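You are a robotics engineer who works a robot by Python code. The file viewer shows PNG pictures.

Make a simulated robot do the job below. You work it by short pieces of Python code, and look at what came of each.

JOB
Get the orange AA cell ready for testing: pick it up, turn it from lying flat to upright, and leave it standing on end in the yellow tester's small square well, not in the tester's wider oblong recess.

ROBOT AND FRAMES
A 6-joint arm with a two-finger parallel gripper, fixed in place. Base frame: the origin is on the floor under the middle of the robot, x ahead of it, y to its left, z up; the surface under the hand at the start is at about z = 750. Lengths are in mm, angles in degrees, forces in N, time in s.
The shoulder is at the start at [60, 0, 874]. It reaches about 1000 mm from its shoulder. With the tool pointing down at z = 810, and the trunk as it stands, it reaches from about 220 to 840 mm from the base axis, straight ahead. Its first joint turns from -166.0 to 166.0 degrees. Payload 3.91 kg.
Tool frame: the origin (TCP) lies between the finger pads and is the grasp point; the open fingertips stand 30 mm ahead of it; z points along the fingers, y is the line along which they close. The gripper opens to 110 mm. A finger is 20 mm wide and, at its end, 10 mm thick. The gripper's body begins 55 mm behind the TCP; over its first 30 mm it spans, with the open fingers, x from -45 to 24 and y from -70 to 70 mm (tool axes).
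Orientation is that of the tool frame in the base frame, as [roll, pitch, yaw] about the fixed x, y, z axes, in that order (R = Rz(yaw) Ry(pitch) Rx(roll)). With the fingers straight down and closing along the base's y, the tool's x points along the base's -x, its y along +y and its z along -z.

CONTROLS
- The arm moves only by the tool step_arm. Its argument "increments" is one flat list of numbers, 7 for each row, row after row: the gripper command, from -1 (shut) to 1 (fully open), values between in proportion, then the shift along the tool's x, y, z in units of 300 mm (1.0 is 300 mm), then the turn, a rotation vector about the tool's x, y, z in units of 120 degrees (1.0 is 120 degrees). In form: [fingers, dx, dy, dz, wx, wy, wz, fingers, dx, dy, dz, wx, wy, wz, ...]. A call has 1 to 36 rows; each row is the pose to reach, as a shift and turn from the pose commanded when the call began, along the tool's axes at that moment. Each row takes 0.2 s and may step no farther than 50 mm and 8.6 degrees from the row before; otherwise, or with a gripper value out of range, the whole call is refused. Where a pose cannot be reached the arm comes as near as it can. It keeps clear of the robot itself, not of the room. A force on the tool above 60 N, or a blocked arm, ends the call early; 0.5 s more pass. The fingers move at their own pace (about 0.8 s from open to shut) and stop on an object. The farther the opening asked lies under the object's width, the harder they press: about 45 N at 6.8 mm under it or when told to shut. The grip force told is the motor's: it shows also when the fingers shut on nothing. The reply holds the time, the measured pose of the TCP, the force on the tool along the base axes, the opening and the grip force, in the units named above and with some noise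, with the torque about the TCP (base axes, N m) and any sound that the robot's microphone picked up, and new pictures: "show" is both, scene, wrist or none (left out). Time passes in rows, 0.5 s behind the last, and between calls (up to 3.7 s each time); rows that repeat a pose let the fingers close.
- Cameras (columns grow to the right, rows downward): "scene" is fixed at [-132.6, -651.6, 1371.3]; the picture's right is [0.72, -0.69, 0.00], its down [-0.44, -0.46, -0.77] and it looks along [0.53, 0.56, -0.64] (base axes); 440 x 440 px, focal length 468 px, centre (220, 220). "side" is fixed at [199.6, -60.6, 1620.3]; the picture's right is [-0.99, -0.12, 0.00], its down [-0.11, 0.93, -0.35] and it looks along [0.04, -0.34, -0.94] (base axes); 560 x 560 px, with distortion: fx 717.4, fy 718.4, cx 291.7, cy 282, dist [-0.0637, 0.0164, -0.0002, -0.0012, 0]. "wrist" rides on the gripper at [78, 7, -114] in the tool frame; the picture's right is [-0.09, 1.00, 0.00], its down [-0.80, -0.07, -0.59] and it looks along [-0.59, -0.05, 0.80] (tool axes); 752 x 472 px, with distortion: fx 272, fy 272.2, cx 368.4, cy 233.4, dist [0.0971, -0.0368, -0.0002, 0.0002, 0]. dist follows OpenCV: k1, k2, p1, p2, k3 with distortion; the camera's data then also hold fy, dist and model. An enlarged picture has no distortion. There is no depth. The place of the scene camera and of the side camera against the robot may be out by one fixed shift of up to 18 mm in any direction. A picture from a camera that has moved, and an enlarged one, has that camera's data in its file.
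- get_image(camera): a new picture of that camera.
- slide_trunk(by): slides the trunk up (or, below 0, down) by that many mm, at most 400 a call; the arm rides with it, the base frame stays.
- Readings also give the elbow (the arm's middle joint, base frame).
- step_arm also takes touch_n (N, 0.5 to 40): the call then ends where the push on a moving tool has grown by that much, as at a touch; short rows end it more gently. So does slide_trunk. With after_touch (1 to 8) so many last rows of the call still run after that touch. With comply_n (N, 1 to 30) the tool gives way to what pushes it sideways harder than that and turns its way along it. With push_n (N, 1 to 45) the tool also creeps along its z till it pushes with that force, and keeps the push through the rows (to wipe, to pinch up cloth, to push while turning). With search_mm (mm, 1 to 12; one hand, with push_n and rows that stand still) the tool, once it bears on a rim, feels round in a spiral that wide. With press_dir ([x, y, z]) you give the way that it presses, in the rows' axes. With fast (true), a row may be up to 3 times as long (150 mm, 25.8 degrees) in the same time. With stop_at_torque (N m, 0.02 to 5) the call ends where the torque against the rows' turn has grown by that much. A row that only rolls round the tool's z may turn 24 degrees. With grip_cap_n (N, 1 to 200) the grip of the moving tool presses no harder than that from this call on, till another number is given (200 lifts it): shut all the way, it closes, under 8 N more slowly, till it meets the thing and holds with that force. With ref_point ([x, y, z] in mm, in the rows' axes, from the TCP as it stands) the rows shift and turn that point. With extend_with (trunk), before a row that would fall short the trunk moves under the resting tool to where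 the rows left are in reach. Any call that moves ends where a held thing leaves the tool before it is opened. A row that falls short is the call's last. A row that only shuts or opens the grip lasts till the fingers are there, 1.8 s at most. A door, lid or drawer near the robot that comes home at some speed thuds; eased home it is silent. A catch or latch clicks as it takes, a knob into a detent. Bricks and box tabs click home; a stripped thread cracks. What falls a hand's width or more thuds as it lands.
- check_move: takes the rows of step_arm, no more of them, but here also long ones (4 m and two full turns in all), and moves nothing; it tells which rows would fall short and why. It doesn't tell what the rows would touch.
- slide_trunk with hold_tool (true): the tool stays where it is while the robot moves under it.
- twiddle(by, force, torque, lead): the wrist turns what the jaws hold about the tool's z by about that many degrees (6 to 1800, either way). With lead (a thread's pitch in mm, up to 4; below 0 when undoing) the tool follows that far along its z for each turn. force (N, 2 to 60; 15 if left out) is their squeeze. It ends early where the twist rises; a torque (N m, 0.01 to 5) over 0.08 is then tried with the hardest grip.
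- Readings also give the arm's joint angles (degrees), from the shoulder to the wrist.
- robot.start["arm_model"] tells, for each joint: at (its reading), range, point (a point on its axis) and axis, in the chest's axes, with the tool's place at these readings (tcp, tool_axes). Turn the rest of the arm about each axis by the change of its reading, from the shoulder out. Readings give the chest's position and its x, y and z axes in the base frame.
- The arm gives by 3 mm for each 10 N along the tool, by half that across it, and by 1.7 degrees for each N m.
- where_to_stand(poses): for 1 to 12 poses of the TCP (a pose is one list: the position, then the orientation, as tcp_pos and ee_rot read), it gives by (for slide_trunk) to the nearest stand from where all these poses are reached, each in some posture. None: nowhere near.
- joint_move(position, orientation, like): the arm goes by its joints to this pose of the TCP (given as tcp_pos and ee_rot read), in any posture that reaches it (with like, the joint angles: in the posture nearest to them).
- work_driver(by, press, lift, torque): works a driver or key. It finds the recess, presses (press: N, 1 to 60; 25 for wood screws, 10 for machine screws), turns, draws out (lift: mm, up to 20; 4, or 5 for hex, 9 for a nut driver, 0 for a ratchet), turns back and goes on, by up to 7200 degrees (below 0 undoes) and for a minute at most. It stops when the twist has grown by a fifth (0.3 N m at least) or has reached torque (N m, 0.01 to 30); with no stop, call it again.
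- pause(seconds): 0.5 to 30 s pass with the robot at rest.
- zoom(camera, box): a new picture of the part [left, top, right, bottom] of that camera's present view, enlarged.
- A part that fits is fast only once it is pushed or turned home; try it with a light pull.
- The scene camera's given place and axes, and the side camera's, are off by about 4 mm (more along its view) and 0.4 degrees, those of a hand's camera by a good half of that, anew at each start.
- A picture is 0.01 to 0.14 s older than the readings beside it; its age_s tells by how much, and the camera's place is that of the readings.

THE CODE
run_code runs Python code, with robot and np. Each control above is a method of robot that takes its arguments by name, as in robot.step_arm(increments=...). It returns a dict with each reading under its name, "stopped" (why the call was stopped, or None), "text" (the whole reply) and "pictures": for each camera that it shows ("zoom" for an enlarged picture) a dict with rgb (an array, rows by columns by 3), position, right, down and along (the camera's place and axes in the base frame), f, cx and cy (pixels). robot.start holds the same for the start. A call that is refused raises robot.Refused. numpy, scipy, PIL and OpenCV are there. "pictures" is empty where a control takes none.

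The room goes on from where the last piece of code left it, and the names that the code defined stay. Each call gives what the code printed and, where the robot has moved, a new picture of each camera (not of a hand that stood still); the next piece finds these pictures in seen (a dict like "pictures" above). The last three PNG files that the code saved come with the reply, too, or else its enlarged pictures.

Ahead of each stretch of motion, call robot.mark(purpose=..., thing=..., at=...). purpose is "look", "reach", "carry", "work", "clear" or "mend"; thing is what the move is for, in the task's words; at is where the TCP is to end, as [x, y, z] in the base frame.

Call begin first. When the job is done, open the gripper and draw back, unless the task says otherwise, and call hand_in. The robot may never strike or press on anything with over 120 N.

Request:
begin()

```text
The code runs in /workdir/runs/start0.
t: 0.0
tcp_pos: [421.8, -225.8, 1031.7]
ee_rot: [179.9, -0.1, -179.9]
wrist_force: [0.1, 0.2, -0.9]
ft_torque: [0.01, -0.03, 0.01]
grip_width: 110.0
grasp_force: 0.0
joint angles: [23.1, 14.9, 0.0, 77.5, 0.0, 87.6, -23.2]
elbow: [114.8, -25.8, 1305.0]
trunk travel left (down, up): [-289.0, 251.0]
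chest position: [-0.4, -0.7, 873.5]
chest axes: [[1.0, 0.0002, -0.0005], [-0.0002, 1.0, 0.0005], [0.0005, -0.0005, 1.0]]
at 0 s; pictures: scene, wrist, side
```

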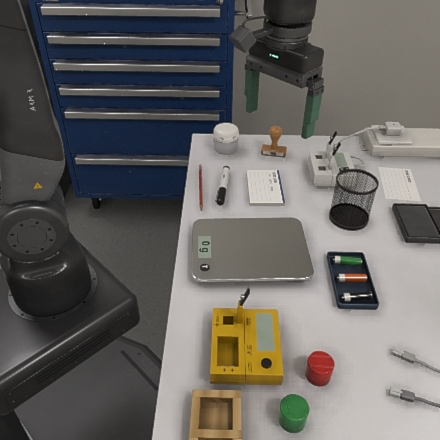

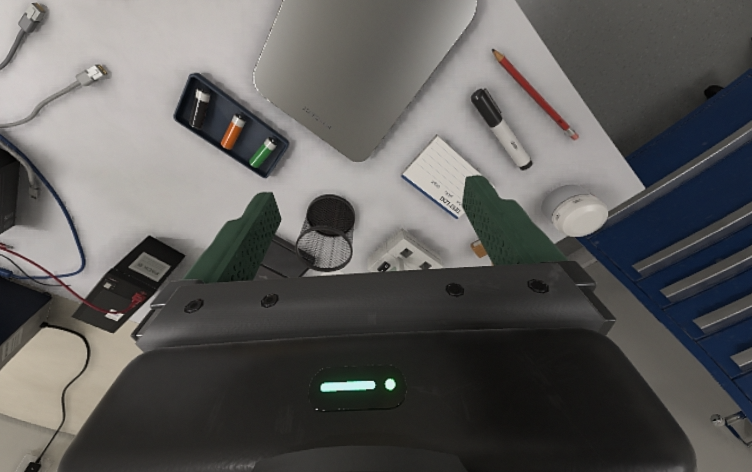

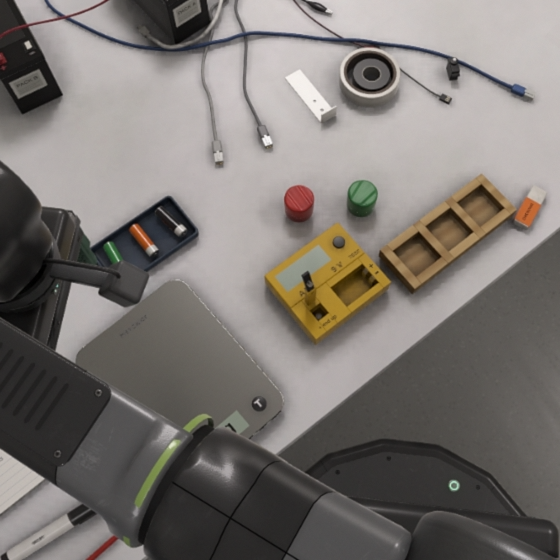

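```python
from PIL import Image
import cv2, json
print(robot.start.keys())
print(robot.start['arm_model'])
for k,p in robot.start['pictures'].items():
    print(k,{a:b for a,b in p.items() if a!='rgb'})
def save(p,name):
    Image.fromarray(np.asarray(p['rgb']).astype(np.uint8)).save(name)
Z={}
def zoom(cam,box,name):
    r=robot.zoom(camera=cam,box=box)
    p=r['pictures']['zoom']; Z[name]=p; save(p,name+'.png')
    print(name,p['rgb'].shape,{a:b for a,b in p.items() if a!='rgb'})
    return p
zoom('side',[260,215,400,355],'s_test')
zoom('scene',[195,280,305,390],'c_test')
zoom('side',[90,180,210,300],'s_tray')
```

```text
dict_keys(['stopped', 'text', 't', 'tcp_pos', 'ee_rot', 'wrist_force', 'ft_torque', 'grip_width', 'grasp_force', 'joint angles', 'elbow', 'trunk travel left (down, up)', 'chest position', 'chest axes', 'pictures', 'arm_model'])
{'at': [23.11, 14.91, 0.0, 77.49, 0.0, 87.58, -23.15], 'range': [[-164.0, 164.0], [-84.0, 118.0], [0.0, 0.0], [2.0, 152.0], [-164.0, 164.0], [-115.0, 115.0], [-172.0, 172.0]], 'point': [[59.7, 0.4, -179.9], [59.6, 0.5, 0.1], [90.0, -12.5, 124.8], [116.7, -23.8, 428.6], [220.6, -68.1, 373.9], [420.1, -224.0, 363.8], [420.1, -224.1, 293.8]], 'axis': [[0.0005, -0.0005, -1.0], [0.3925, 0.9198, -0.0003], [0.0, 0.0, 0.0], [0.3925, 0.9198, -0.0003], [0.919, -0.3922, -0.0413], [0.3925, 0.9198, -0.0002], [0.0007, -0.0006, -1.0]], 'slides': [False, False, False, False, False, False, False], 'tcp': [420.2, -224.1, 158.8], 'tool_axes': [[-1.0, -0.0007, -0.0007], [-0.0007, 1.0, -0.0006], [0.0007, -0.0006, -1.0]]}
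scene {'position': array([-132.6, -651.6, 1371.3]), 'right': array([ 0.7231, -0.6908,  0.    ]), 'down': array([-0.4423, -0.463 , -0.7681]), 'along': array([ 0.5306,  0.5554, -0.6404]), 'f': 468.2, 'cx': 220.0, 'cy': 220.0, 'age_s': 0.1}
wrist {'position': array([ 343.6, -218.8, 1146. ]), 'right': array([8.620e-02, 9.963e-01, 7.000e-04]), 'down': array([ 0.8017, -0.0697,  0.5936]), 'along': array([ 0.5915, -0.0507, -0.8047]), 'f': 272.0, 'cx': 368.4, 'cy': 233.4, 'fy': 272.2, 'dist': array([ 0.0971, -0.0368, -0.0002,  0.0002,  0.    ]), 'model': 'radial', 'age_s': 0.017}
side {'position': array([ 199.6,  -60.6, 1620.3]), 'right': array([-0.993 , -0.1182,  0.    ]), 'down': array([-0.1109,  0.9317, -0.346 ]), 'along': array([ 0.0409, -0.3436, -0.9382]), 'f': 717.4, 'cx': 291.7, 'cy': 282.0, 'fy': 718.4, 'dist': array([-0.0637,  0.0164, -0.0002, -0.0012,  0.    ]), 'model': 'radial', 'age_s': 0.041}
s_test (560, 560, 3) {'position': array([ 199.6,  -60.6, 1620.3]), 'right': array([-0.993 , -0.1182,  0.    ]), 'down': array([-0.1109,  0.9317, -0.346 ]), 'along': array([ 0.0409, -0.3436, -0.9382]), 'f': 2863.6, 'cx': 126.5, 'cy': 267.9, 'age_s': 0.041}
c_test (440, 440, 3) {'position': array([-132.6, -651.6, 1371.3]), 'right': array([ 0.7231, -0.6908,  0.    ]), 'down': array([-0.4423, -0.463 , -0.7681]), 'along': array([ 0.5306,  0.5554, -0.6404]), 'f': 1872.7, 'cx': 100.0, 'cy': -240.0, 'age_s': 0.1}
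s_tray (560, 560, 3) {'position': array([ 199.6,  -60.6, 1620.3]), 'right': array([-0.993 , -0.1182,  0.    ]), 'down': array([-0.1109,  0.9317, -0.346 ]), 'along': array([ 0.0409, -0.3436, -0.9382]), 'f': 3322.2, 'cx': 938.6, 'cy': 475.1, 'age_s': 0.041}
at 0 s; pictures: s_test.png, c_test.png, s_tray.png
```

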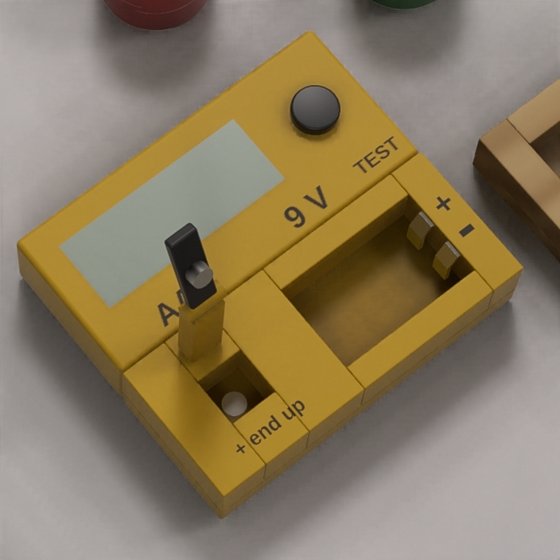

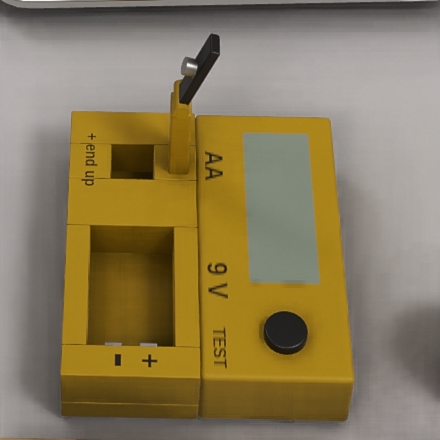

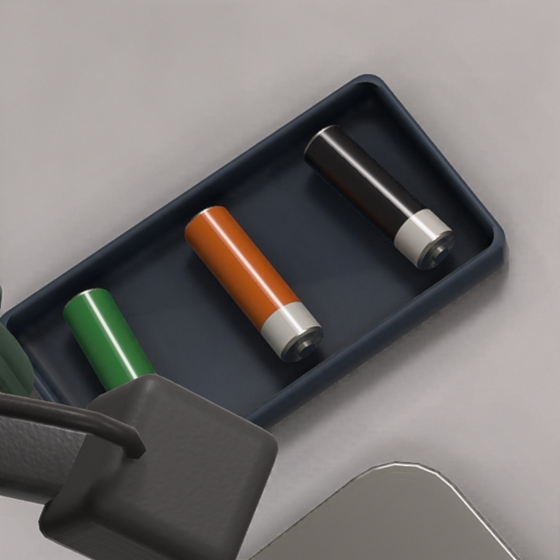

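```python
zoom('scene',[315,240,390,315],'c_tray')
zoom('wrist',[165,65,300,185],'w_tray')
zoom('scene',[205,280,278,353],'c_well')
```

```text
c_tray (440, 440, 3) {'position': array([-132.6, -651.6, 1371.3]), 'right': array([ 0.7231, -0.6908,  0.    ]), 'down': array([-0.4423, -0.463 , -0.7681]), 'along': array([ 0.5306,  0.5554, -0.6404]), 'f': 2746.7, 'cx': -557.3, 'cy': -117.3, 'age_s': 0.1}
w_tray (472, 752, 3) {'position': array([ 343.6, -218.8, 1146. ]), 'right': array([8.620e-02, 9.963e-01, 7.000e-04]), 'down': array([ 0.8017, -0.0697,  0.5936]), 'along': array([ 0.5915, -0.0507, -0.8047]), 'f': 1103.9, 'cx': 906.4, 'cy': 659.9, 'age_s': 0.017}
c_well (440, 440, 3) {'position': array([-132.6, -651.6, 1371.3]), 'right': array([ 0.7231, -0.6908,  0.    ]), 'down': array([-0.4423, -0.463 , -0.7681]), 'along': array([ 0.5306,  0.5554, -0.6404]), 'f': 2821.9, 'cx': 90.4, 'cy': -361.6, 'age_s': 0.1}
at 0 s; pictures: c_tray.png, w_tray.png, c_well.png
```

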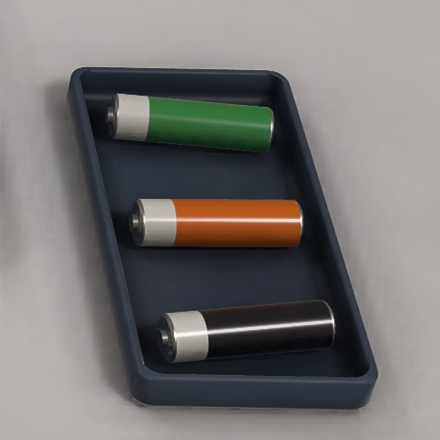

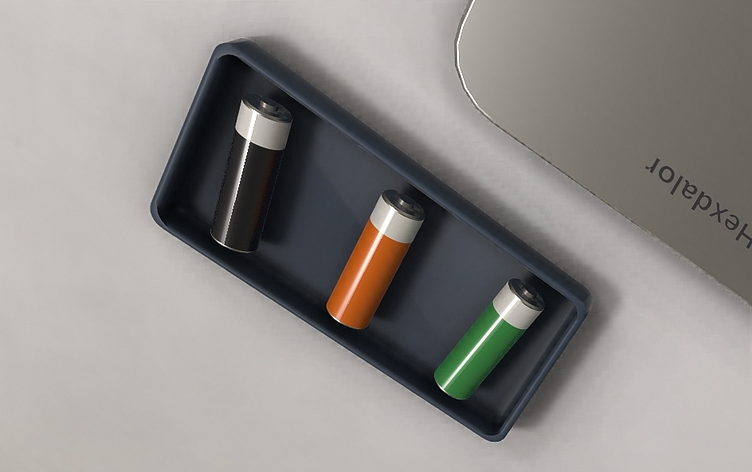

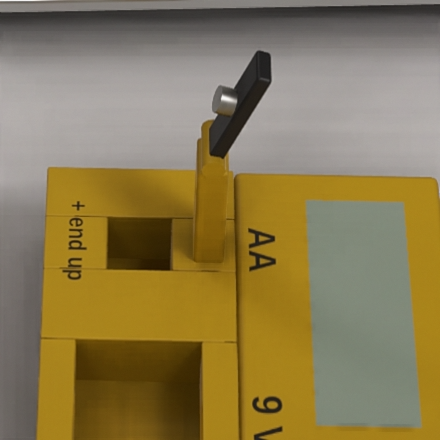

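```python
np.set_printoptions(precision=2,suppress=True,linewidth=150)
def ray(p,uv):
    u,v=uv
    fx=p['f']; fy=p.get('fy',fx)
    if 'dist' in p and p['dist'] is not None:
        K=np.array([[fx,0,p['cx']],[0,fy,p['cy']],[0,0,1.]])
        x,y=cv2.undistortPoints(np.array([[[u,v]]],float),K,np.array(p['dist'],float))[0,0]
    else:
        x=(u-p['cx'])/fx; y=(v-p['cy'])/fy
    d=x*np.array(p['right'])+y*np.array(p['down'])+np.array(p['along'])
    return np.array(p['position'],float),d/np.linalg.norm(d)
def tri(*obs):
    A=np.zeros((3,3));b=np.zeros(3);R=[]
    for p,uv in obs:
        if isinstance(p,str):p=Z[p]
        o,d=ray(p,uv);M=np.eye(3)-np.outer(d,d);A+=M;b+=M@o;R.append((o,M))
    X=np.linalg.solve(A,b)
    return X,np.array([np.linalg.norm(M@(X-o)) for o,M in R])
def onz(p,uv,z):
    if isinstance(p,str):p=Z[p]
    o,d=ray(p,uv);return o+d*(z-o[2])/d[2]
def proj(p,X):
    if isinstance(p,str):p=Z[p]
    d=np.array(X,float)-p['position'];z=d@p['along'];x=d@p['right']/z;y=d@p['down']/z
    if 'dist' in p:
        k1,k2,p1,p2,k3=p['dist'];r=x*x+y*y;s=1+k1*r+k2*r*r
        x,y=x*s+2*p1*x*y+p2*(r+2*x*x),y*s+p1*(r+2*y*y)+2*p2*x*y
    return np.array([p['cx']+p['f']*x,p['cy']+p.get('fy',p['f'])*y])
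pts={
'or+':dict(s_tray=(306,349),c_tray=(133,223),w_tray=(406,201)),
'bk+':dict(s_tray=(440,254),c_tray=(162,338),w_tray=(268,104)),
'gr+':dict(c_tray=(109,117),w_tray=(529,290)),
'trayA':dict(s_tray=(368,77),c_tray=(376,381),w_tray=(152,216)),
'trayB':dict(s_tray=(503,243),c_tray=(135,376),w_tray=(222,44)),
'trayC':dict(c_tray=(74,70),w_tray=(587,304)),
'trayD':dict(c_tray=(282,74),w_tray=(497,440)),
}
for k,v in pts.items():
    it=list(v.items())
    print(k,'all',*tri(*it))
    if len(it)==3:
        for i,j in[(0,1),(0,2),(1,2)]: print('    ',it[i][0],it[j][0],*tri(it[i],it[j]))
T={
'well_a':dict(s_test=(197,381),c_well=(172,218)),
'well_b':dict(s_test=(241,349),c_well=(171,270)),
'well_c':dict(s_test=(275,392),c_well=(106,269)),
'well_d':dict(s_test=(231,424),c_well=(108,217)),
'c1':dict(s_test=(222,494),c_test=(71,111)),
'c2':dict(s_test=(522,270),c_test=(60,376)),
'c3':dict(s_test=(311,30),c_test=(353,381)),
'c4':dict(s_test=(17,243),c_test=(330,118)),
'ob1':dict(s_test=(282,291),c_test=(174,227)),
'ob2':dict(s_test=(409,196),c_test=(175,346)),
'ob3':dict(s_test=(474,273),c_test=(87,345)),
'ob4':dict(s_test=(346,368),c_test=(91,226)),
'levtip':dict(s_test=(179,233),c_well=(263,65)),
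'button':dict(s_test=(315,108),c_test=(285,329)),
}
TP={}
for k,v in T.items():
    TP[k]=tri(*v.items())[0];print(k,*tri(*v.items()))
```

```text
or+ all [ 416.57 -387.34  765.47] [2.59 7.17 6.49]
     s_tray c_tray [ 412.28 -386.55  766.75] [4.13 4.13]
     s_tray w_tray [ 432.08 -412.8   710.86] [2.62 2.62]
     c_tray w_tray [ 417.93 -386.04  763.49] [6.63 6.63]
bk+ all [ 384.8  -419.99  765.55] [2.86 7.1  6.61]
     s_tray c_tray [ 380.19 -419.09  767.55] [4.02 4.02]
     s_tray w_tray [ 393.69 -440.03  729.51] [2.55 2.55]
     c_tray w_tray [ 386.24 -418.64  763.61] [6.61 6.61]
gr+ all [ 449.69 -354.21  763.97] [6.58 6.58]
trayA all [ 413.9  -471.25  767.42] [2.84 6.82 6.04]
     s_tray c_tray [ 409.74 -470.45  768.74] [4.07 4.07]
     s_tray w_tray [ 420.03 -482.78  752.3 ] [2.91 2.91]
     c_tray w_tray [ 415.16 -469.99  765.65] [6.2 6.2]
trayB all [ 366.91 -424.47  767.85] [2.7  8.45 7.53]
     s_tray c_tray [ 362.16 -423.09  769.54] [4.82 4.82]
     s_tray w_tray [ 374.17 -442.04  738.76] [2.79 2.79]
     c_tray w_tray [ 368.   -423.15  766.12] [7.83 7.83]
trayC all [ 455.78 -335.14  766.78] [6. 6.]
trayD all [ 502.2  -381.36  767.18] [5.86 5.86]
well_a [ 207.73 -330.19  786.39] [2.95 2.95]
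well_b [ 195.51 -341.96  786.77] [2.88 2.88]
well_c [ 183.9  -329.81  786.05] [2.66 2.66]
well_d [ 196.08 -318.07  785.8 ] [2.77 2.77]
c1 [ 196.02 -295.45  786.18] [3.26 3.26]
c2 [ 111.93 -378.73  785.74] [2.4 2.4]
c3 [ 184.58 -451.48  786.86] [2.9 2.9]
c4 [ 268.39 -368.56  785.45] [3.04 3.04]
ob1 [ 185.23 -362.62  786.47] [2.47 2.47]
ob2 [ 148.99 -398.67  786.94] [2.37 2.37]
ob3 [ 126.94 -376.14  785.75] [2.06 2.06]
ob4 [ 163.28 -340.35  785.73] [2.39 2.39]
levtip [ 216.66 -350.92  855.76] [3.22 3.22]
button [ 180.73 -422.81  790.98] [2.94 2.94]
at 0 s; pictures: none, as the robot has not moved
```

```python
zoom('scene',[222,20,342,140],'c_hand')
zoom('wrist',[170,165,320,295],'w_fl')
zoom('wrist',[430,155,580,285],'w_fr')
```

```text
c_hand (440, 440, 3) {'position': array([-132.6, -651.6, 1371.3]), 'right': array([ 0.72, -0.69,  0.  ]), 'down': array([-0.44, -0.46, -0.77]), 'along': array([ 0.53,  0.56, -0.64]), 'f': 1716.7, 'cx': -7.3, 'cy': 733.3, 'age_s': 0.1}
w_fl (472, 752, 3) {'position': array([ 343.6, -218.8, 1146. ]), 'right': array([0.09, 1.  , 0.  ]), 'down': array([ 0.8 , -0.07,  0.59]), 'along': array([ 0.59, -0.05, -0.8 ]), 'f': 995.7, 'cx': 813.2, 'cy': 248.0, 'age_s': 0.017}
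w_fr (472, 752, 3) {'position': array([ 343.6, -218.8, 1146. ]), 'right': array([0.09, 1.  , 0.  ]), 'down': array([ 0.8 , -0.07,  0.59]), 'along': array([ 0.59, -0.05, -0.8 ]), 'f': 998.2, 'cx': -107.9, 'cy': 283.7, 'age_s': 0.017}
at 0 s; pictures: c_hand.png, w_fl.png, w_fr.png
```

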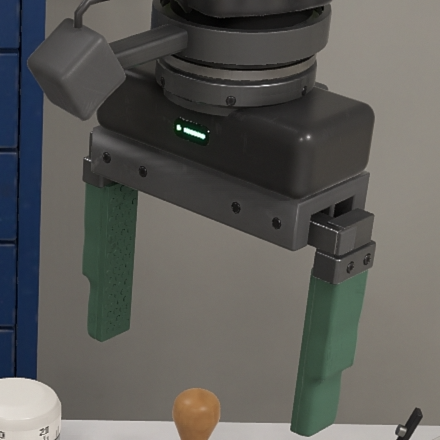

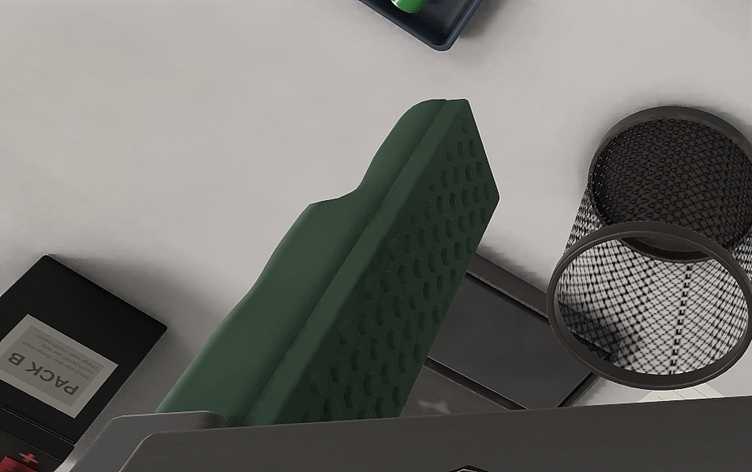

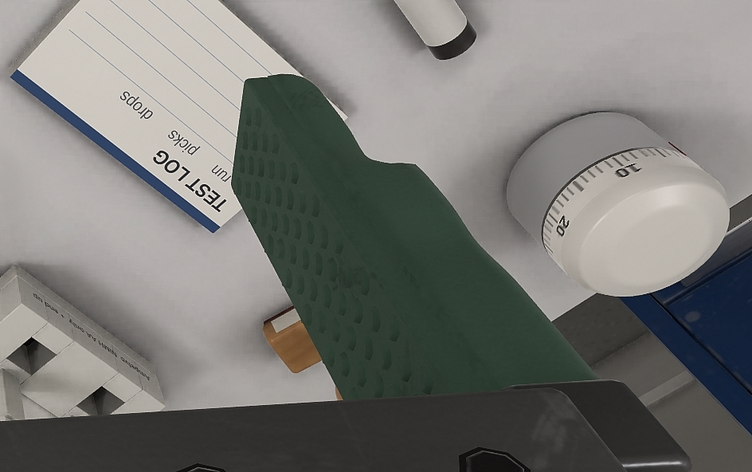

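```python
from scipy.spatial.transform import Rotation as Rot
def Rm(e): return Rot.from_euler('xyz',e,degrees=True).as_matrix()
P0=np.array(robot.start['tcp_pos']);R0=Rm(robot.start['ee_rot'])
for y in(-55,55):
    for x in(10,-10):
        X=P0+R0@np.array([x,y,30])
        print((x,y),X,'scene',proj('c_hand',X),'wrist',proj('w_fl' if y<0 else 'w_fr',X))
print('outer',proj('c_hand',P0+R0@np.array([10,-65,30])),proj('c_hand',P0+R0@np.array([-10,-65,30])),proj('c_hand',P0+R0@np.array([10,65,30])))
print('cam',proj('c_hand',robot.start['pictures']['wrist']['position']),proj('s_tray',robot.start['pictures']['wrist']['position']))
zoom('scene',[180,180,330,330],'c_scale')
zoom('side',[65,250,295,480],'s_scale')
zoom('wrist',[230,0,520,182],'w_scale')
```

```text
(10, -55) [ 411.84 -280.77 1001.62] scene [315.38 431.64] wrist [464.31  81.69]
(-10, -55) [ 431.84 -280.73 1001.59] scene [344.14 415.54] wrist [498.63 186.11]
(10, 55) [ 411.65 -170.77 1001.81] scene [125.68 344.35] wrist [240.02  60.63]
(-10, 55) [ 431.65 -170.73 1001.78] scene [154.78 330.62] wrist [225.72 173.04]
outer [334.21 440.3 ] [362.91 423.95] [109.87 337.07]
cam [114.89  92.35] [121.31 479.99]
c_scale (440, 440, 3) {'position': array([-132.6, -651.6, 1371.3]), 'right': array([ 0.72, -0.69,  0.  ]), 'down': array([-0.44, -0.46, -0.77]), 'along': array([ 0.53,  0.56, -0.64]), 'f': 1373.3, 'cx': 117.3, 'cy': 117.3, 'age_s': 0.1}
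s_scale (560, 560, 3) {'position': array([ 199.6,  -60.6, 1620.3]), 'right': array([-0.99, -0.12,  0.  ]), 'down': array([-0.11,  0.93, -0.35]), 'along': array([ 0.04, -0.34, -0.94]), 'f': 1729.4, 'cx': 551.7, 'cy': 77.8, 'age_s': 0.041}
w_scale (472, 752, 3) {'position': array([ 343.6, -218.8, 1146. ]), 'right': array([0.09, 1.  , 0.  ]), 'down': array([ 0.8 , -0.07,  0.59]), 'along': array([ 0.59, -0.05, -0.8 ]), 'f': 723.8, 'cx': 359.6, 'cy': 598.0, 'age_s': 0.017}
at 0 s; pictures: c_scale.png, s_scale.png, w_scale.png
```

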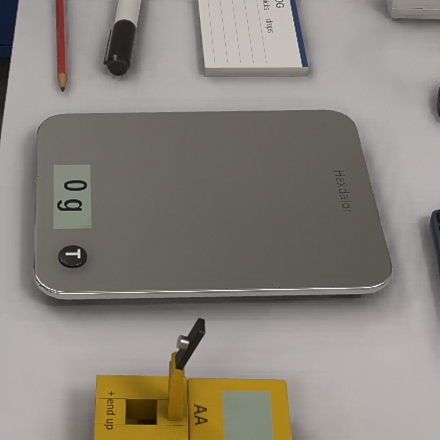

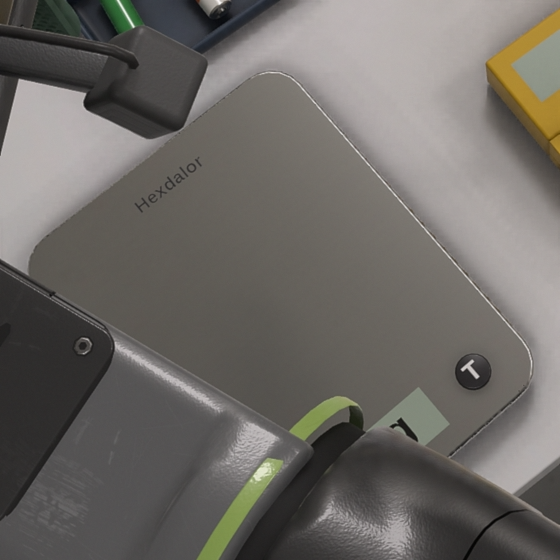

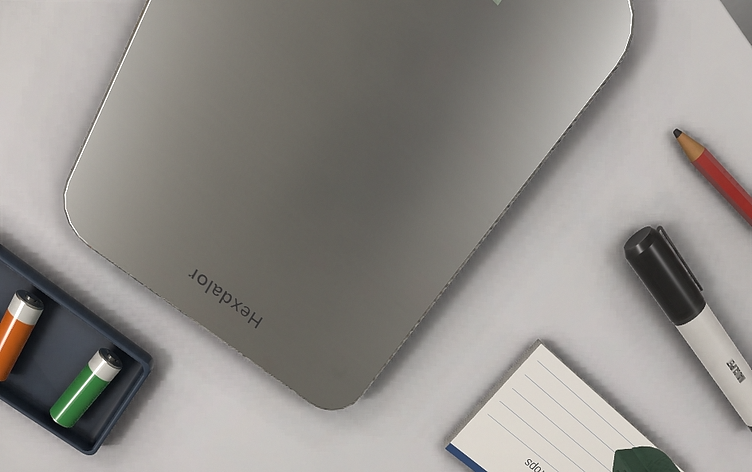

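```python
from scipy.optimize import least_squares
TOOL={k:(P0,R0) for k in Z if k.startswith('w_')}
obs={}
obs.update(pts);obs.update(T)
obs['Tbtn']=dict(c_scale=(72,255),s_scale=(473,371))
obs['H']=dict(c_scale=(340,174),s_scale=(141,207),w_scale=(256,320))
obs['r']=dict(c_scale=(343,218),s_scale=(199,162),w_scale=(193,273))
obs['pencil']=dict(c_scale=(63,91),w_scale=(676,130))
obs['pad1']=dict(c_scale=(205,68),w_scale=(539,340))
obs['pad2']=dict(c_scale=(309,68),w_scale=(446,448))
obs['lcd1']=dict(c_scale=(91,228),s_scale=(420,387))
obs['lcd2']=dict(c_scale=(91,165),w_scale=(498,5))
# finger corners known in the tool frame
known=[((9.3,-55,29.5),dict(c_hand=(291,430),w_fl=(467,100))),
((-9.3,-55,29.5),dict(w_fl=(499,197))),
((9.3,55,29.5),dict(c_hand=(102,342),w_fr=(246,80))),
((-9.3,55,29.5),dict(c_hand=(130,329),w_fr=(231,183)))]
known=[(P0+R0@np.array(x),o) for x,o in known]
def cam(name,c):
    p=dict(Z[name])
    if name[0]=='w':
        Pt,Rt=TOOL[name]; t=Rt@c[15:18]; r=Rt@c[18:21]
    elif name[0]=='c': t=c[0:3]+c[3:6]; r=c[6:9]
    else: t=c[0:3]+c[9:12]; r=c[12:15]
    Q=Rot.from_rotvec(np.radians(r)).as_matrix()
    p['position']=p['position']+t
    for k in('right','down','along'):p[k]=Q@p[k]
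    return p
sig=np.array([8]*3+[2.7]*3+[.25]*3+[2.7]*3+[.25]*3+[1.5]*3+[.15]*3)
def BA(extra=None):
    keys=list(obs)
    x0=np.concatenate([np.zeros(21)]+[tri(*obs[k].items())[0] for k in keys])
    def res(x):
        c=x[:21];C={n:cam(n,c) for n in Z};r=[c/sig]
        for i,k in enumerate(keys):
            X=x[21+3*i:24+3*i]
            s=4 if k.startswith('tray') else 1.8
            for n,uv in obs[k].items(): r.append((proj(C[n],X)-uv)/s)
        for X,o in known:
            for n,uv in o.items(): r.append((proj(C[n],X)-uv)/3)
        if extra: r.append(extra({k:x[21+3*i:24+3*i] for i,k in enumerate(keys)}))
        return np.concatenate(r)
    s=least_squares(res,x0)
    cov=np.linalg.inv(s.jac.T@s.jac);sd=np.sqrt(np.diag(cov))
    print('cost',s.cost,len(s.fun)-len(x0));print(s.x[:21].reshape(-1,3))
    W={k:s.x[21+3*i:24+3*i] for i,k in enumerate(keys)}
    for i,k in enumerate(keys):print(k,W[k],sd[21+3*i:24+3*i])
    return s.x[:21],W
def flat(W):
    a=np.array([W[k][2] for k in['well_a','well_b','well_c','well_d','c1','c2','ob1','ob2','ob3','ob4']])
    b=np.array([W[k][2] for k in['H','r','lcd1','lcd2']])
    c=np.array([W[k][2] for k in['or+','bk+','gr+']])
    return np.concatenate([a-a.mean(),b-b.mean(),c-c.mean()])/0.3
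cal,W=BA(flat)
```

```text
cost 18.35512650361514 72
[[ 4.53 -5.6  -2.08]
 [ 0.01 -1.22  2.33]
 [-0.2  -0.21 -0.1 ]
 [ 0.51  0.58 -2.57]
 [ 0.12  0.03  0.22]
 [ 1.36 -0.34  1.5 ]
 [-0.01  0.05  0.06]]
or+ [ 421.45 -391.69  761.25] [0.96 1.16 2.24]
bk+ [ 389.5  -424.47  761.32] [0.89 1.31 2.23]
gr+ [ 453.67 -359.68  761.26] [1.11 1.05 2.25]
trayA [ 418.83 -476.19  763.04] [1.26 1.75 2.64]
trayB [ 371.4  -428.78  764.09] [1.08 1.48 2.57]
trayC [ 459.93 -340.52  763.91] [1.72 1.3  3.02]
trayD [ 507.25 -387.33  763.45] [2.07 1.5  3.07]
well_a [ 215.81 -335.06  780.55] [1.29 1.06 2.02]
well_b [ 203.63 -346.86  780.58] [1.33 1.1  2.02]
well_c [ 191.81 -334.74  780.5 ] [1.38 1.09 2.02]
well_d [ 203.96 -322.97  780.48] [1.33 1.06 2.02]
c1 [ 204.   -300.33  780.53] [1.36 1.05 2.02]
c2 [ 119.55 -383.88  780.41] [1.73 1.32 2.03]
c3 [ 192.9  -457.05  780.33] [1.42 1.51 2.28]
c4 [ 276.74 -373.61  779.85] [1.1  1.16 2.21]
ob1 [ 193.21 -367.65  780.51] [1.4  1.2  2.03]
ob2 [ 156.94 -403.91  780.52] [1.56 1.34 2.03]
ob3 [ 134.58 -381.23  780.42] [1.66 1.3  2.03]
ob4 [ 171.01 -345.27  780.46] [1.49 1.17 2.03]
levtip [ 224.58 -355.73  850.81] [1.3  1.11 1.63]
button [ 188.94 -428.2   784.72] [1.43 1.4  2.22]
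Tbtn [ 261.72 -216.2   771.27] [1.32 1.14 2.63]
H [ 440.95 -279.55  767.52] [1.14 0.88 2.33]
r [ 415.44 -306.23  767.41] [1.04 0.94 2.32]
pencil [378.37 -78.13 754.73] [1.13 1.78 3.53]
pad1 [ 465.04 -136.    761.99] [1.81 1.51 3.7 ]
pad2 [ 523.29 -184.99  758.44] [2.34 1.31 3.75]
lcd1 [ 287.15 -205.55  767.59] [1.2  1.12 2.32]
lcd2 [ 327.84 -161.49  767.56] [0.85 1.   2.33]
at 0 s; pictures: none, as the robot has not moved
```

```python
C={n:cam(n,cal) for n in Z}
wc=np.mean([W['well_'+k] for k in 'abcd'],0);print('well',wc)
for z in range(752,782,3):print(z,proj(C['s_test'],[wc[0],wc[1],z]))
u=(W['well_a']+W['well_b']-W['well_c']-W['well_d']);u[2]=0;u/=np.linalg.norm(u);v=np.cross([0,0,1],u);print(u,v,np.degrees(np.arctan2(u[1],u[0])))
def loc(X):d=X-wc;return np.array([d@u,d@v,X[2]])
print('post base',loc(onz(C['c_well'],(194,262),780.5)),loc(onz(C['c_well'],(224,262),780.5)),loc(onz(C['s_test'],(192,363),780.5)),loc(onz(C['s_test'],(220,345),780.5)))
print('stud',loc(tri((C['c_well'],(216,99)),(C['s_test'],(202,277)))[0]),'tip',loc(W['levtip']))
print('post top',loc(tri((C['c_well'],(197,172)),(C['s_test'],(225,300)))[0]))
for z in(760,761.2):
  for n,a,b in[('s_tray',(302,343),(203,222)),('c_tray',(138,223),(299,223)),('w_tray',(404,204),(347,313))]:
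    A=onz(C[n],a,z);B=onz(C[n],b,z);d=A-B
    print(n,A,B,np.linalg.norm(d),np.degrees(np.arctan2(d[1],d[0])))
zoom('side',[290,262,350,332],'s_well')
```

```text
well [ 203.8  -334.91  780.53]
752 [232.43 414.23]
755 [232.77 411.4 ]
758 [233.1  408.56]
761 [233.44 405.7 ]
764 [233.78 402.82]
767 [234.13 399.92]
770 [234.47 397.01]
773 [234.82 394.08]
776 [235.17 391.12]
779 [235.52 388.15]
[ 0.7  -0.72  0.  ] [ 0.72  0.7  -0.  ] -45.6438817412779
post base [ 14.28  -5.38 780.5 ] [ 22.04  -5.1  780.5 ] [ 14.16   5.93 780.5 ] [ 13.54  -4.48 780.5 ]
stud [ 18.45   0.15 837.99] tip [ 29.42   0.3  850.81]
post top [ 14.32  -5.86 817.19]
s_tray [ 423.24 -393.95  760.  ] [ 457.88 -426.86  760.  ] 47.77965692806605 136.46397414352384
c_tray [ 423.46 -392.28  760.  ] [ 458.94 -425.97  760.  ] 48.93196112642651 136.4858222570353
w_tray [ 422.64 -393.18  760.  ] [ 456.34 -426.08  760.  ] 47.10015940264211 135.68009175012625
s_tray [ 422.93 -393.49  761.2 ] [ 457.52 -426.35  761.2 ] 47.712648371291124 136.46397414352387
c_tray [ 422.37 -392.8   761.2 ] [ 457.79 -426.43  761.2 ] 48.835945274512426 136.48582225703512
w_tray [ 422.39 -392.63  761.2 ] [ 455.98 -425.44  761.2 ] 46.95316293383072 135.68009175012628
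s_well (560, 560, 3) {'position': array([ 199.6,  -60.6, 1620.3]), 'right': array([-0.99, -0.12,  0.  ]), 'down': array([-0.11,  0.93, -0.35]), 'along': array([ 0.04, -0.34, -0.94]), 'f': 5744.5, 'cx': 53.0, 'cy': 159.7, 'age_s': 0.041}
at 0 s; pictures: s_well.png
```

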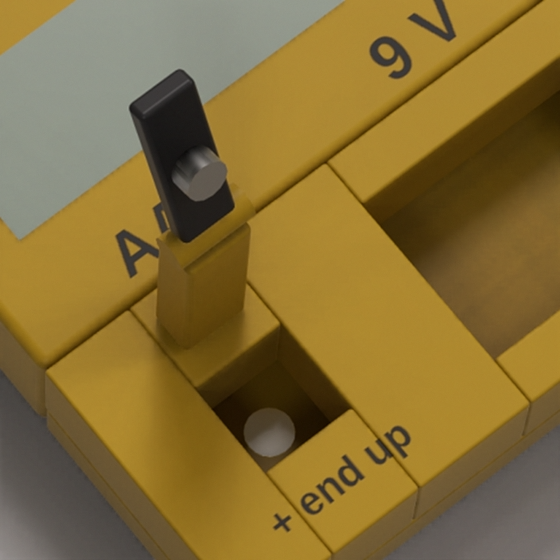

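```python
AM=robot.start['arm_model'];Q0=np.array(AM['at']);RG=np.array(AM['range'])
CH=np.array(robot.start['chest position'])
def fk(q,dz=0,full=False):
    R=np.eye(3);t=np.zeros(3);P=[]
    for i in range(7):
        ax=np.array(AM['axis'][i]);p=np.array(AM['point'][i])
        P.append(R@p+t+CH+[0,0,dz])
        if np.linalg.norm(ax)<.5:continue
        Ri=Rot.from_rotvec(ax/np.linalg.norm(ax)*np.radians(q[i]-Q0[i])).as_matrix()
        t=t+R@(p-Ri@p);R=R@Ri
    X=R@np.array(AM['tcp'])+t+CH+[0,0,dz];Rt=R@np.array(AM['tool_axes']).T
    return (X,Rt,P) if full else (X,Rt)
idx=[0,1,3,4,5,6]
def ik(X,Rt,q0,dz=0):
    def f(x):
        q=np.zeros(7);q[idx]=x;a,b=fk(q,dz)
        return np.concatenate([a-X,200*Rot.from_matrix(b@Rt.T).as_rotvec()])
    s=least_squares(f,np.array(q0)[idx]);q=np.zeros(7);q[idx]=s.x
    return q,np.linalg.norm(s.fun)
Zv=np.array([0,0,1.])
def az(d):return np.array([np.cos(np.radians(d)),np.sin(np.radians(d)),0])
def Rg(th,a_az):
    a=az(a_az);c,s=np.cos(np.radians(th)),np.sin(np.radians(th))
    z=-c*Zv-s*a;x=c*a-s*Zv;return np.column_stack([x,np.cross(z,x),z])
def Rp(th,h_az):
    h=az(h_az);c,s=np.cos(np.radians(th)),np.sin(np.radians(th))
    z=-c*h-s*Zv;x=c*Zv-s*h;return np.column_stack([x,np.cross(z,x),z])
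def eul(R):return Rot.from_matrix(R).as_euler('xyz',degrees=True)
for th in(35,40):
    R=Rg(th,136.3);X=np.array([433,-403,762])-30*R[:,2]
    qg,e=ik(X,R,Q0);print('grasp',th,X,eul(R),qg,e)
    for h in(120,135,150,160):
        R=Rp(th,h);X=np.array([204,-335,797])-30*R[:,2]
        for dz in(0,-100,-200):
            q,e=ik(X,R,[70,0,0,130,0,0+10,170],dz);print('  ',h,dz,q,round(e,2),fk(q,dz,True)[2][5])
```

```text
grasp 35 [ 420.56 -391.11  786.57] [180.   35.  136.3] [ 40.92  35.56   0.   107.84 -33.28   2.3   35.54] 1.49691545432263
   120 0 [ 52.37  21.09   0.   140.55  10.44 -36.83 175.99] 0.0 [ 107.89 -168.23  931.82]
   120 -100 [ 60.55  -4.81   0.   126.9   43.42   2.59 136.3 ] 6.73 [ 100.92 -170.31  926.54]
   120 -200 [ 53.17 -16.32   0.   124.57 -18.53  17.85 201.62] 0.0 [ 107.89 -168.21  931.79]
   135 0 [ 92.19  19.68   0.   127.44 104.53  38.35  39.92] 0.0 [  67.9  -198.89  931.82]
   135 -100 [ 80.69  -2.02   0.   120.7   68.88  30.8   91.81] 0.0 [  67.96 -198.87  931.86]
   135 -200 [ 73.03 -13.33   0.   112.56  40.48  36.34 128.5 ] 0.0 [  67.99 -198.84  931.85]
   150 0 [ 89.51  26.65   0.   140.55 -68.51 -49.32 194.59] 0.0 [  37.37 -238.62  931.8 ]
   150 -100 [ 89.27   4.06   0.   115.72  67.57  49.59  78.49] 0.0 [  37.35 -238.73  931.85]
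   150 -200 [ 86.09  -6.78   0.   106.64  54.35  56.75 102.11] 0.0 [  37.37 -238.71  931.86]
   160 0 [ 97.22  28.62   0.   136.14 -88.3  -53.03 198.73] 0.0 [  23.16 -269.01  931.79]
   160 -100 [ 91.73   8.36   0.   111.73  64.67  59.35  72.79] 0.0 [  23.16 -269.14  931.85]
   160 -200 [ 89.98  -2.     0.   102.82  56.39  67.48  92.46] 0.0 [  23.17 -269.12  931.86]
grasp 40 [ 419.06 -389.68  784.98] [180.   40.  136.3] [ 40.41  35.23   0.   105.08   5.18  -0.45  -2.67] 7.45818299414466
   120 0 [ 53.1   16.77   0.   137.22  12.92 -24.3  172.63] 0.0 [ 114.13 -179.04  948.08]
   120 -100 [ 60.42  -3.64   0.   136.23 -44.41  -2.14 224.09] 6.1 [ 109.89 -183.76  952.84]
   120 -200 [ 53.04 -15.45   0.   120.23 -12.24  25.97 195.52] 0.0 [ 114.13 -179.02  948.06]
   135 0 [ 86.66  16.23   0.   124.97  94.8   30.71  54.64] 0.0 [  76.74 -207.72  948.09]
   135 -100 [ 74.46  -2.87   0.   119.43  53.65  27.87 109.81] 0.0 [  76.8  -207.68  948.12]
   135 -200 [ 69.52 -12.74   0.   111.    30.64  38.57 138.8 ] 0.0 [  76.82 -207.65  948.11]
   150 0 [ 89.74  19.6    0.   119.82  79.26  42.31  56.59] 0.0 [  48.14 -244.99  948.1 ]
   150 -100 [ 84.74   2.64   0.   114.3   59.17  46.73  88.75] 0.0 [  48.17 -244.97  948.11]
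   150 -200 [ 82.03  -6.99   0.   104.98  46.56  56.23 110.09] 0.0 [  48.19 -244.94  948.12]
   160 0 [ 90.77  22.24   0.   115.89  71.52  49.67  55.79] 0.0 [  34.88 -273.42  948.1 ]
   160 -100 [ 87.89   6.7    0.   110.57  58.21  56.57  80.66] 0.0 [  34.9  -273.4   948.11]
   160 -200 [ 86.27  -2.63   0.   101.29  49.94  66.33  98.83] 0.0 [  34.91 -273.38  948.12]
at 0 s; pictures: none, as the robot has not moved
```

```python
TH=35
def smooth(t):return t*t*(3-2*t)
for dz in(-100,-140):
    Ra=Rg(TH,136.3);Xa=np.array([433,-403,762])-30*Ra[:,2]
    q,e=ik(Xa,Ra,[41,20,0,105,0,22,0],dz);print('dz',dz,'grasp',q,e)
    Rb=Rp(TH,136);Xb=np.array([204,-335,797])-30*Rb[:,2]
    rv=Rot.from_matrix(Ra.T@Rb).as_rotvec()
    if rv[2]<0: n=np.linalg.norm(rv);rv=-rv/n*(2*np.pi-n)
    print(np.degrees(rv))
    for t in np.linspace(0,1,9):
        X=Xa+(Xb-Xa)*t+[0,0,80];R=Ra@Rot.from_rotvec(rv*t).as_matrix()
        q,e=ik(X,R,q,dz);print('  ',t,q,round(e,2))
    q,e=ik(Xb,Rb,q,dz);print('  place',q,e)
sc=robot.start['pictures']['scene']
print('cup',onz(sc,(350,215),752),'platform',onz(sc,(135,295),685),'edge',onz(sc,(165,320),752))
r=robot.get_image(camera='wrist');print(r.keys(),r['text'])
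print(robot.where_to_stand(poses=[list(Xa)+list(eul(Ra)),list(Xb)+list(eul(Rb))])['text'])
```

```text
dz -100 grasp [39.3  24.31  0.   98.73 -6.67 22.2   9.79] 4.699862513361037e-13
[-31.29  -0.33 177.47]
   0.0 [39.26 18.14  0.   91.54 -4.37 35.51  7.2 ] 0.0
   0.125 [43.02 14.55  0.   93.75  5.8  36.05 18.07] 0.0
   0.25 [47.37 10.94  0.   96.36 15.83 36.23 28.8 ] 0.0
   0.375 [52.17  7.32  0.   99.31 25.39 36.25 39.74] 0.0
   0.5 [ 57.25   3.69   0.   102.5   33.99  36.24  51.47] 0.0
   0.625 [ 62.36   0.01   0.   105.77  41.    36.22  64.72] 0.0
   0.75 [ 67.2   -3.74   0.   108.93  45.71  36.14  80.29] 0.0
   0.875 [ 71.53  -7.57   0.   111.76  47.54  35.98  98.86] 0.0
   1.0 [ 75.21 -11.36   0.   114.04  46.23  35.98 120.63] 0.0
  place [ 81.52  -1.66   0.   120.41  69.05  32.27  90.57] 1.0940462762313983e-12
dz -140 grasp [39.27 20.92  0.   95.37 -5.24 28.93  8.21] 1.3510194416345599e-11
[-31.29  -0.33 177.47]
   0.0 [39.26 15.95  0.   87.24 -3.8  41.99  6.47] 0.0
   0.125 [43.01 12.32  0.   89.58  5.05 42.42 19.05] 0.0
   0.25 [47.27  8.62  0.   92.34 13.76 42.34 31.5 ] 0.0
   0.375 [51.9   4.86  0.   95.42 22.02 41.95 44.17] 0.0
   0.5 [56.72  1.07  0.   98.7  29.38 41.43 57.54] 0.0
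   0.625 [ 61.5   -2.77   0.   102.    35.27  40.87  72.26] 0.0
   0.75 [ 66.01  -6.66   0.   105.12  39.09  40.32  89.02] 0.0
   0.875 [ 70.03 -10.53   0.   107.85  40.33  39.92 108.34] 0.0
   1.0 [ 73.56 -14.25   0.   109.98  38.93  40.01 130.22] 0.0
  place [ 77.82  -7.24   0.   117.46  56.33  33.2  107.48] 3.3000490600983814e-13
cup [ 588.48 -290.58  752.  ] platform [ 162.68 -106.25  685.  ] edge [ 137.76 -237.69  752.  ]
dict_keys(['stopped', 'text', 'taken', 'pictures']) taken
by: -100.0
at 0 s; pictures: scene, wrist, side
```

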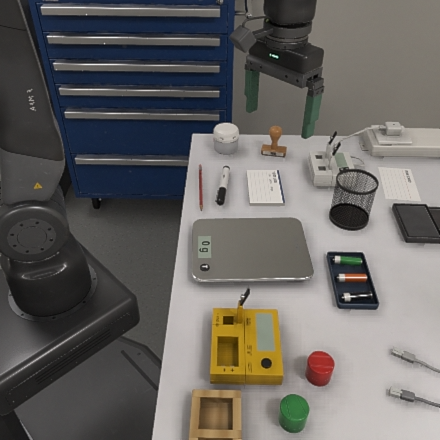

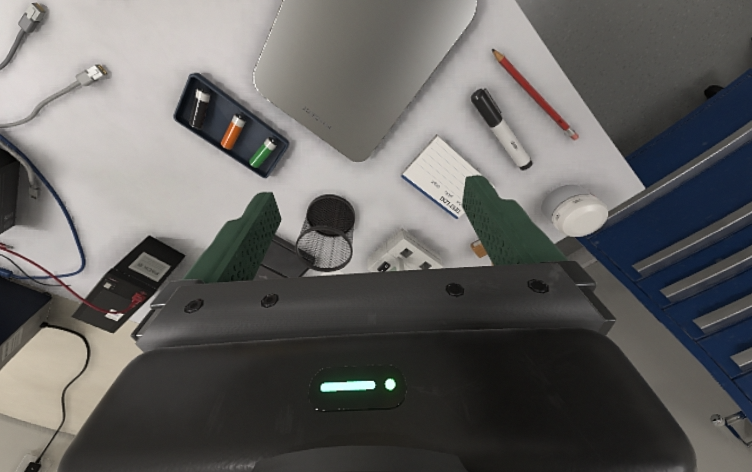

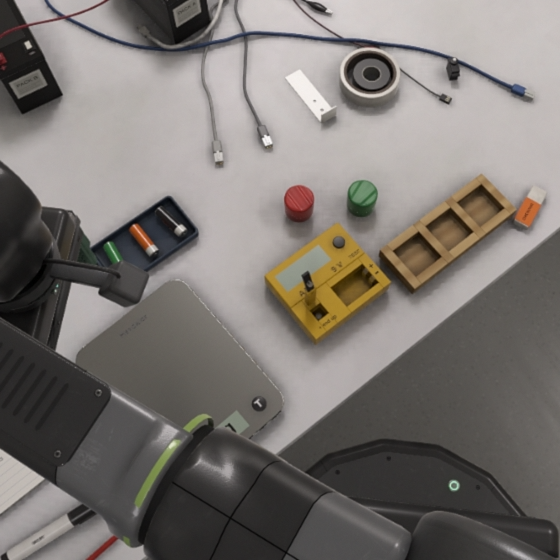

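```python
ST={'r':robot.start,'g':1.0}
def pose():r=ST['r'];return np.array(r['tcp_pos'],float),Rm(r['ee_rot'])
def gw(w):return w/55.-1
def rows(path,base=None):
    P,R=base if base is not None else pose();out=[]
    for X,Q,g in path:
        out+=[float(g)]+list(R.T@(X-P)/300)+list(np.degrees(Rot.from_matrix(R.T@Q).as_rotvec())/120)
    return [float(x) for x in out]
def steps(path):
    P,R=pose();m=[0,0]
    for X,Q,g in path:
        m=[max(m[0],np.linalg.norm(X-P)),max(m[1],np.degrees(Rot.from_matrix(R.T@Q).magnitude()))];P,R=X,Q
    return m
def run(path,base=None,**kw):
    r=robot.step_arm(increments=rows(path,base),**kw);ST['r']=r;ST['g']=path[-1][2];print(r['text']);return r
def slerp(Ra,Rb,t):return Ra@Rot.from_rotvec(Rot.from_matrix(Ra.T@Rb).as_rotvec()*t).as_matrix()
a=az(136.3);RG_=Rg(TH,136.3)
A=W['or+']-9.5*a;A[2]=755.2
XG=A-RG_@np.array([10,0,30]);print(XG)
robot.mark(purpose='reach',thing='orange AA cell',at=[float(x) for x in XG])
r=robot.slide_trunk(by=-120);ST['r']=r;print(r['text'])
zoom('wrist',[40,0,260,160],'w2_tray');TOOL['w2_tray']=pose()
P,R=pose();X1=XG+[0,0,40];Cc=X1+[0,0,75]
N=12;path=[]
for i in range(1,N+1):
    t=smooth(i/N);X=(1-t)**2*P+2*t*(1-t)*Cc+t*t*X1
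    path.append((X,slerp(R,RG_,t),1+(gw(38)-1)*min(1,i/8)))
print(steps(path));ck=robot.check_move(increments=rows(path));print(ck['text'])
```

```text
[ 421.8  -392.02  785.51]
t: 2.0
tcp_pos: [421.3, -224.7, 912.1]
ee_rot: [179.8, -0.1, -179.9]
wrist_force: [-0.1, 0.1, -1.6]
ft_torque: [-0.02, 0.0, -0.01]
grip_width: 110.0
grasp_force: 0.2
joint angles: [23.1, 14.9, 0.0, 77.5, 0.0, 87.6, -23.1]
elbow: [115.5, -24.1, 1181.0]
trunk travel left (down, up): [-169.0, 371.0]
chest position: [0.7, -0.1, 754.6]
chest axes: [[1.0, 0.0, -0.0005], [0.0, 1.0, 0.0005], [0.0005, -0.0005, 1.0]]
w2_tray (472, 752, 3) {'position': array([ 344.3, -217.9, 1025.6]), 'right': array([0.09, 1.  , 0.  ]), 'down': array([ 0.8 , -0.07,  0.59]), 'along': array([ 0.59, -0.05, -0.8 ]), 'f': 834.3, 'cx': 1014.9, 'cy': 682.8, 'age_s': 0.04}
[np.float64(27.78264742763798), np.float64(6.8895476813417655)]
every row is in reach
at 2 s; pictures: scene, wrist, side, w2_tray.png
```

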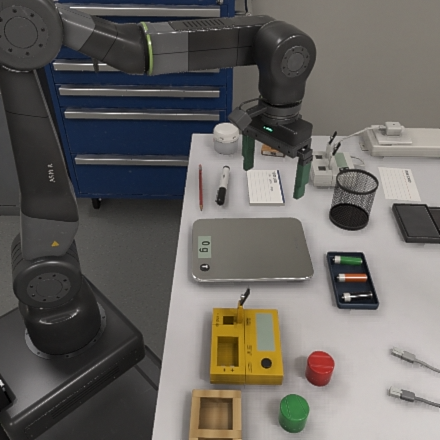

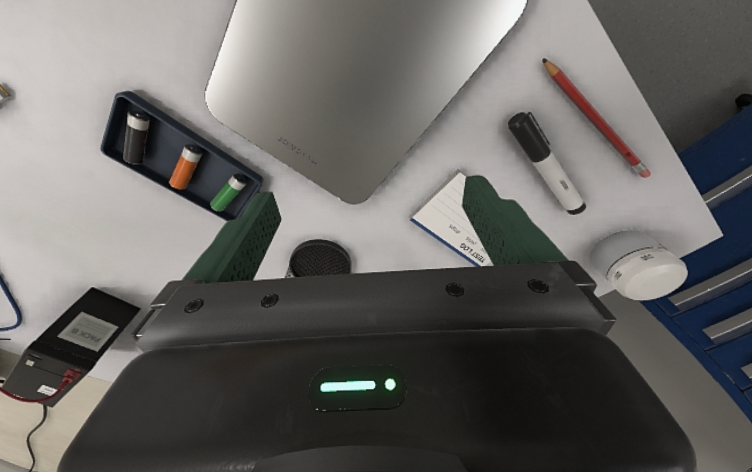

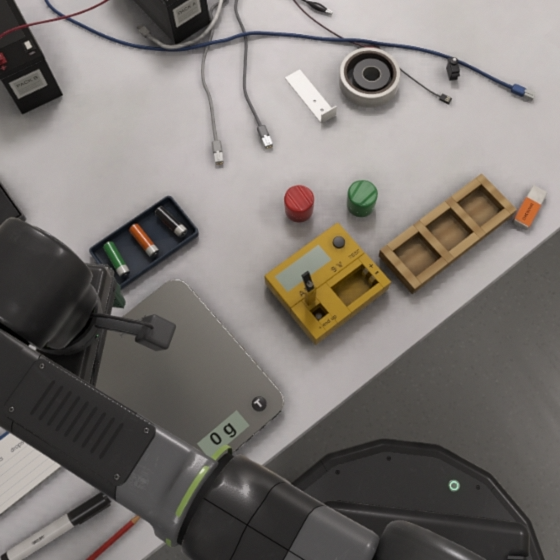

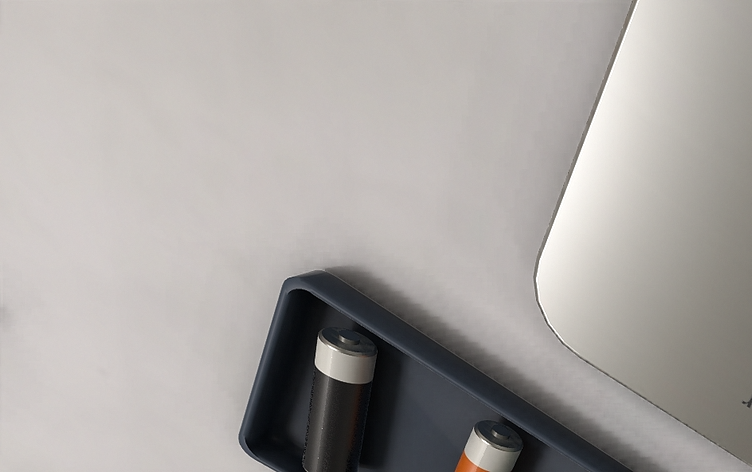

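```python
def zoom(cam,box,name):
    r=robot.zoom(camera=cam,box=box)
    p=r['pictures']['zoom']; Z[name]=p; save(p,name+'.png');TOOL[name]=pose()
    return p
zoom('wrist',[90,80,280,230],'w2_tray')
zoom('scene',[215,90,330,205],'c2_hand')
r=run(path)
zoom('wrist',[250,90,500,290],'w3_tray')
```

```text
t: 5.5
tcp_pos: [421.5, -392.0, 825.8]
ee_rot: [179.9, 35.5, 136.2]
wrist_force: [0.6, 0.6, 1.0]
ft_torque: [0.01, 0.03, 0.01]
grip_width: 38.1
grasp_force: 0.0
joint angles: [39.3, 19.4, 0.0, 93.7, -5.0, 31.7, 8.0]
elbow: [133.8, -61.2, 1177.1]
joints allow a turn about the tool's z of: [160.0, -180.0]
trunk travel left (down, up): [-169.0, 371.0]
chest position: [0.6, -0.4, 754.6]
chest axes: [[1.0, 0.0, -0.0004], [0.0, 1.0, 0.0009], [0.0004, -0.0009, 1.0]]
at 6 s; pictures: scene, wrist, side, w2_tray.png, c2_hand.png, w3_tray.png
```

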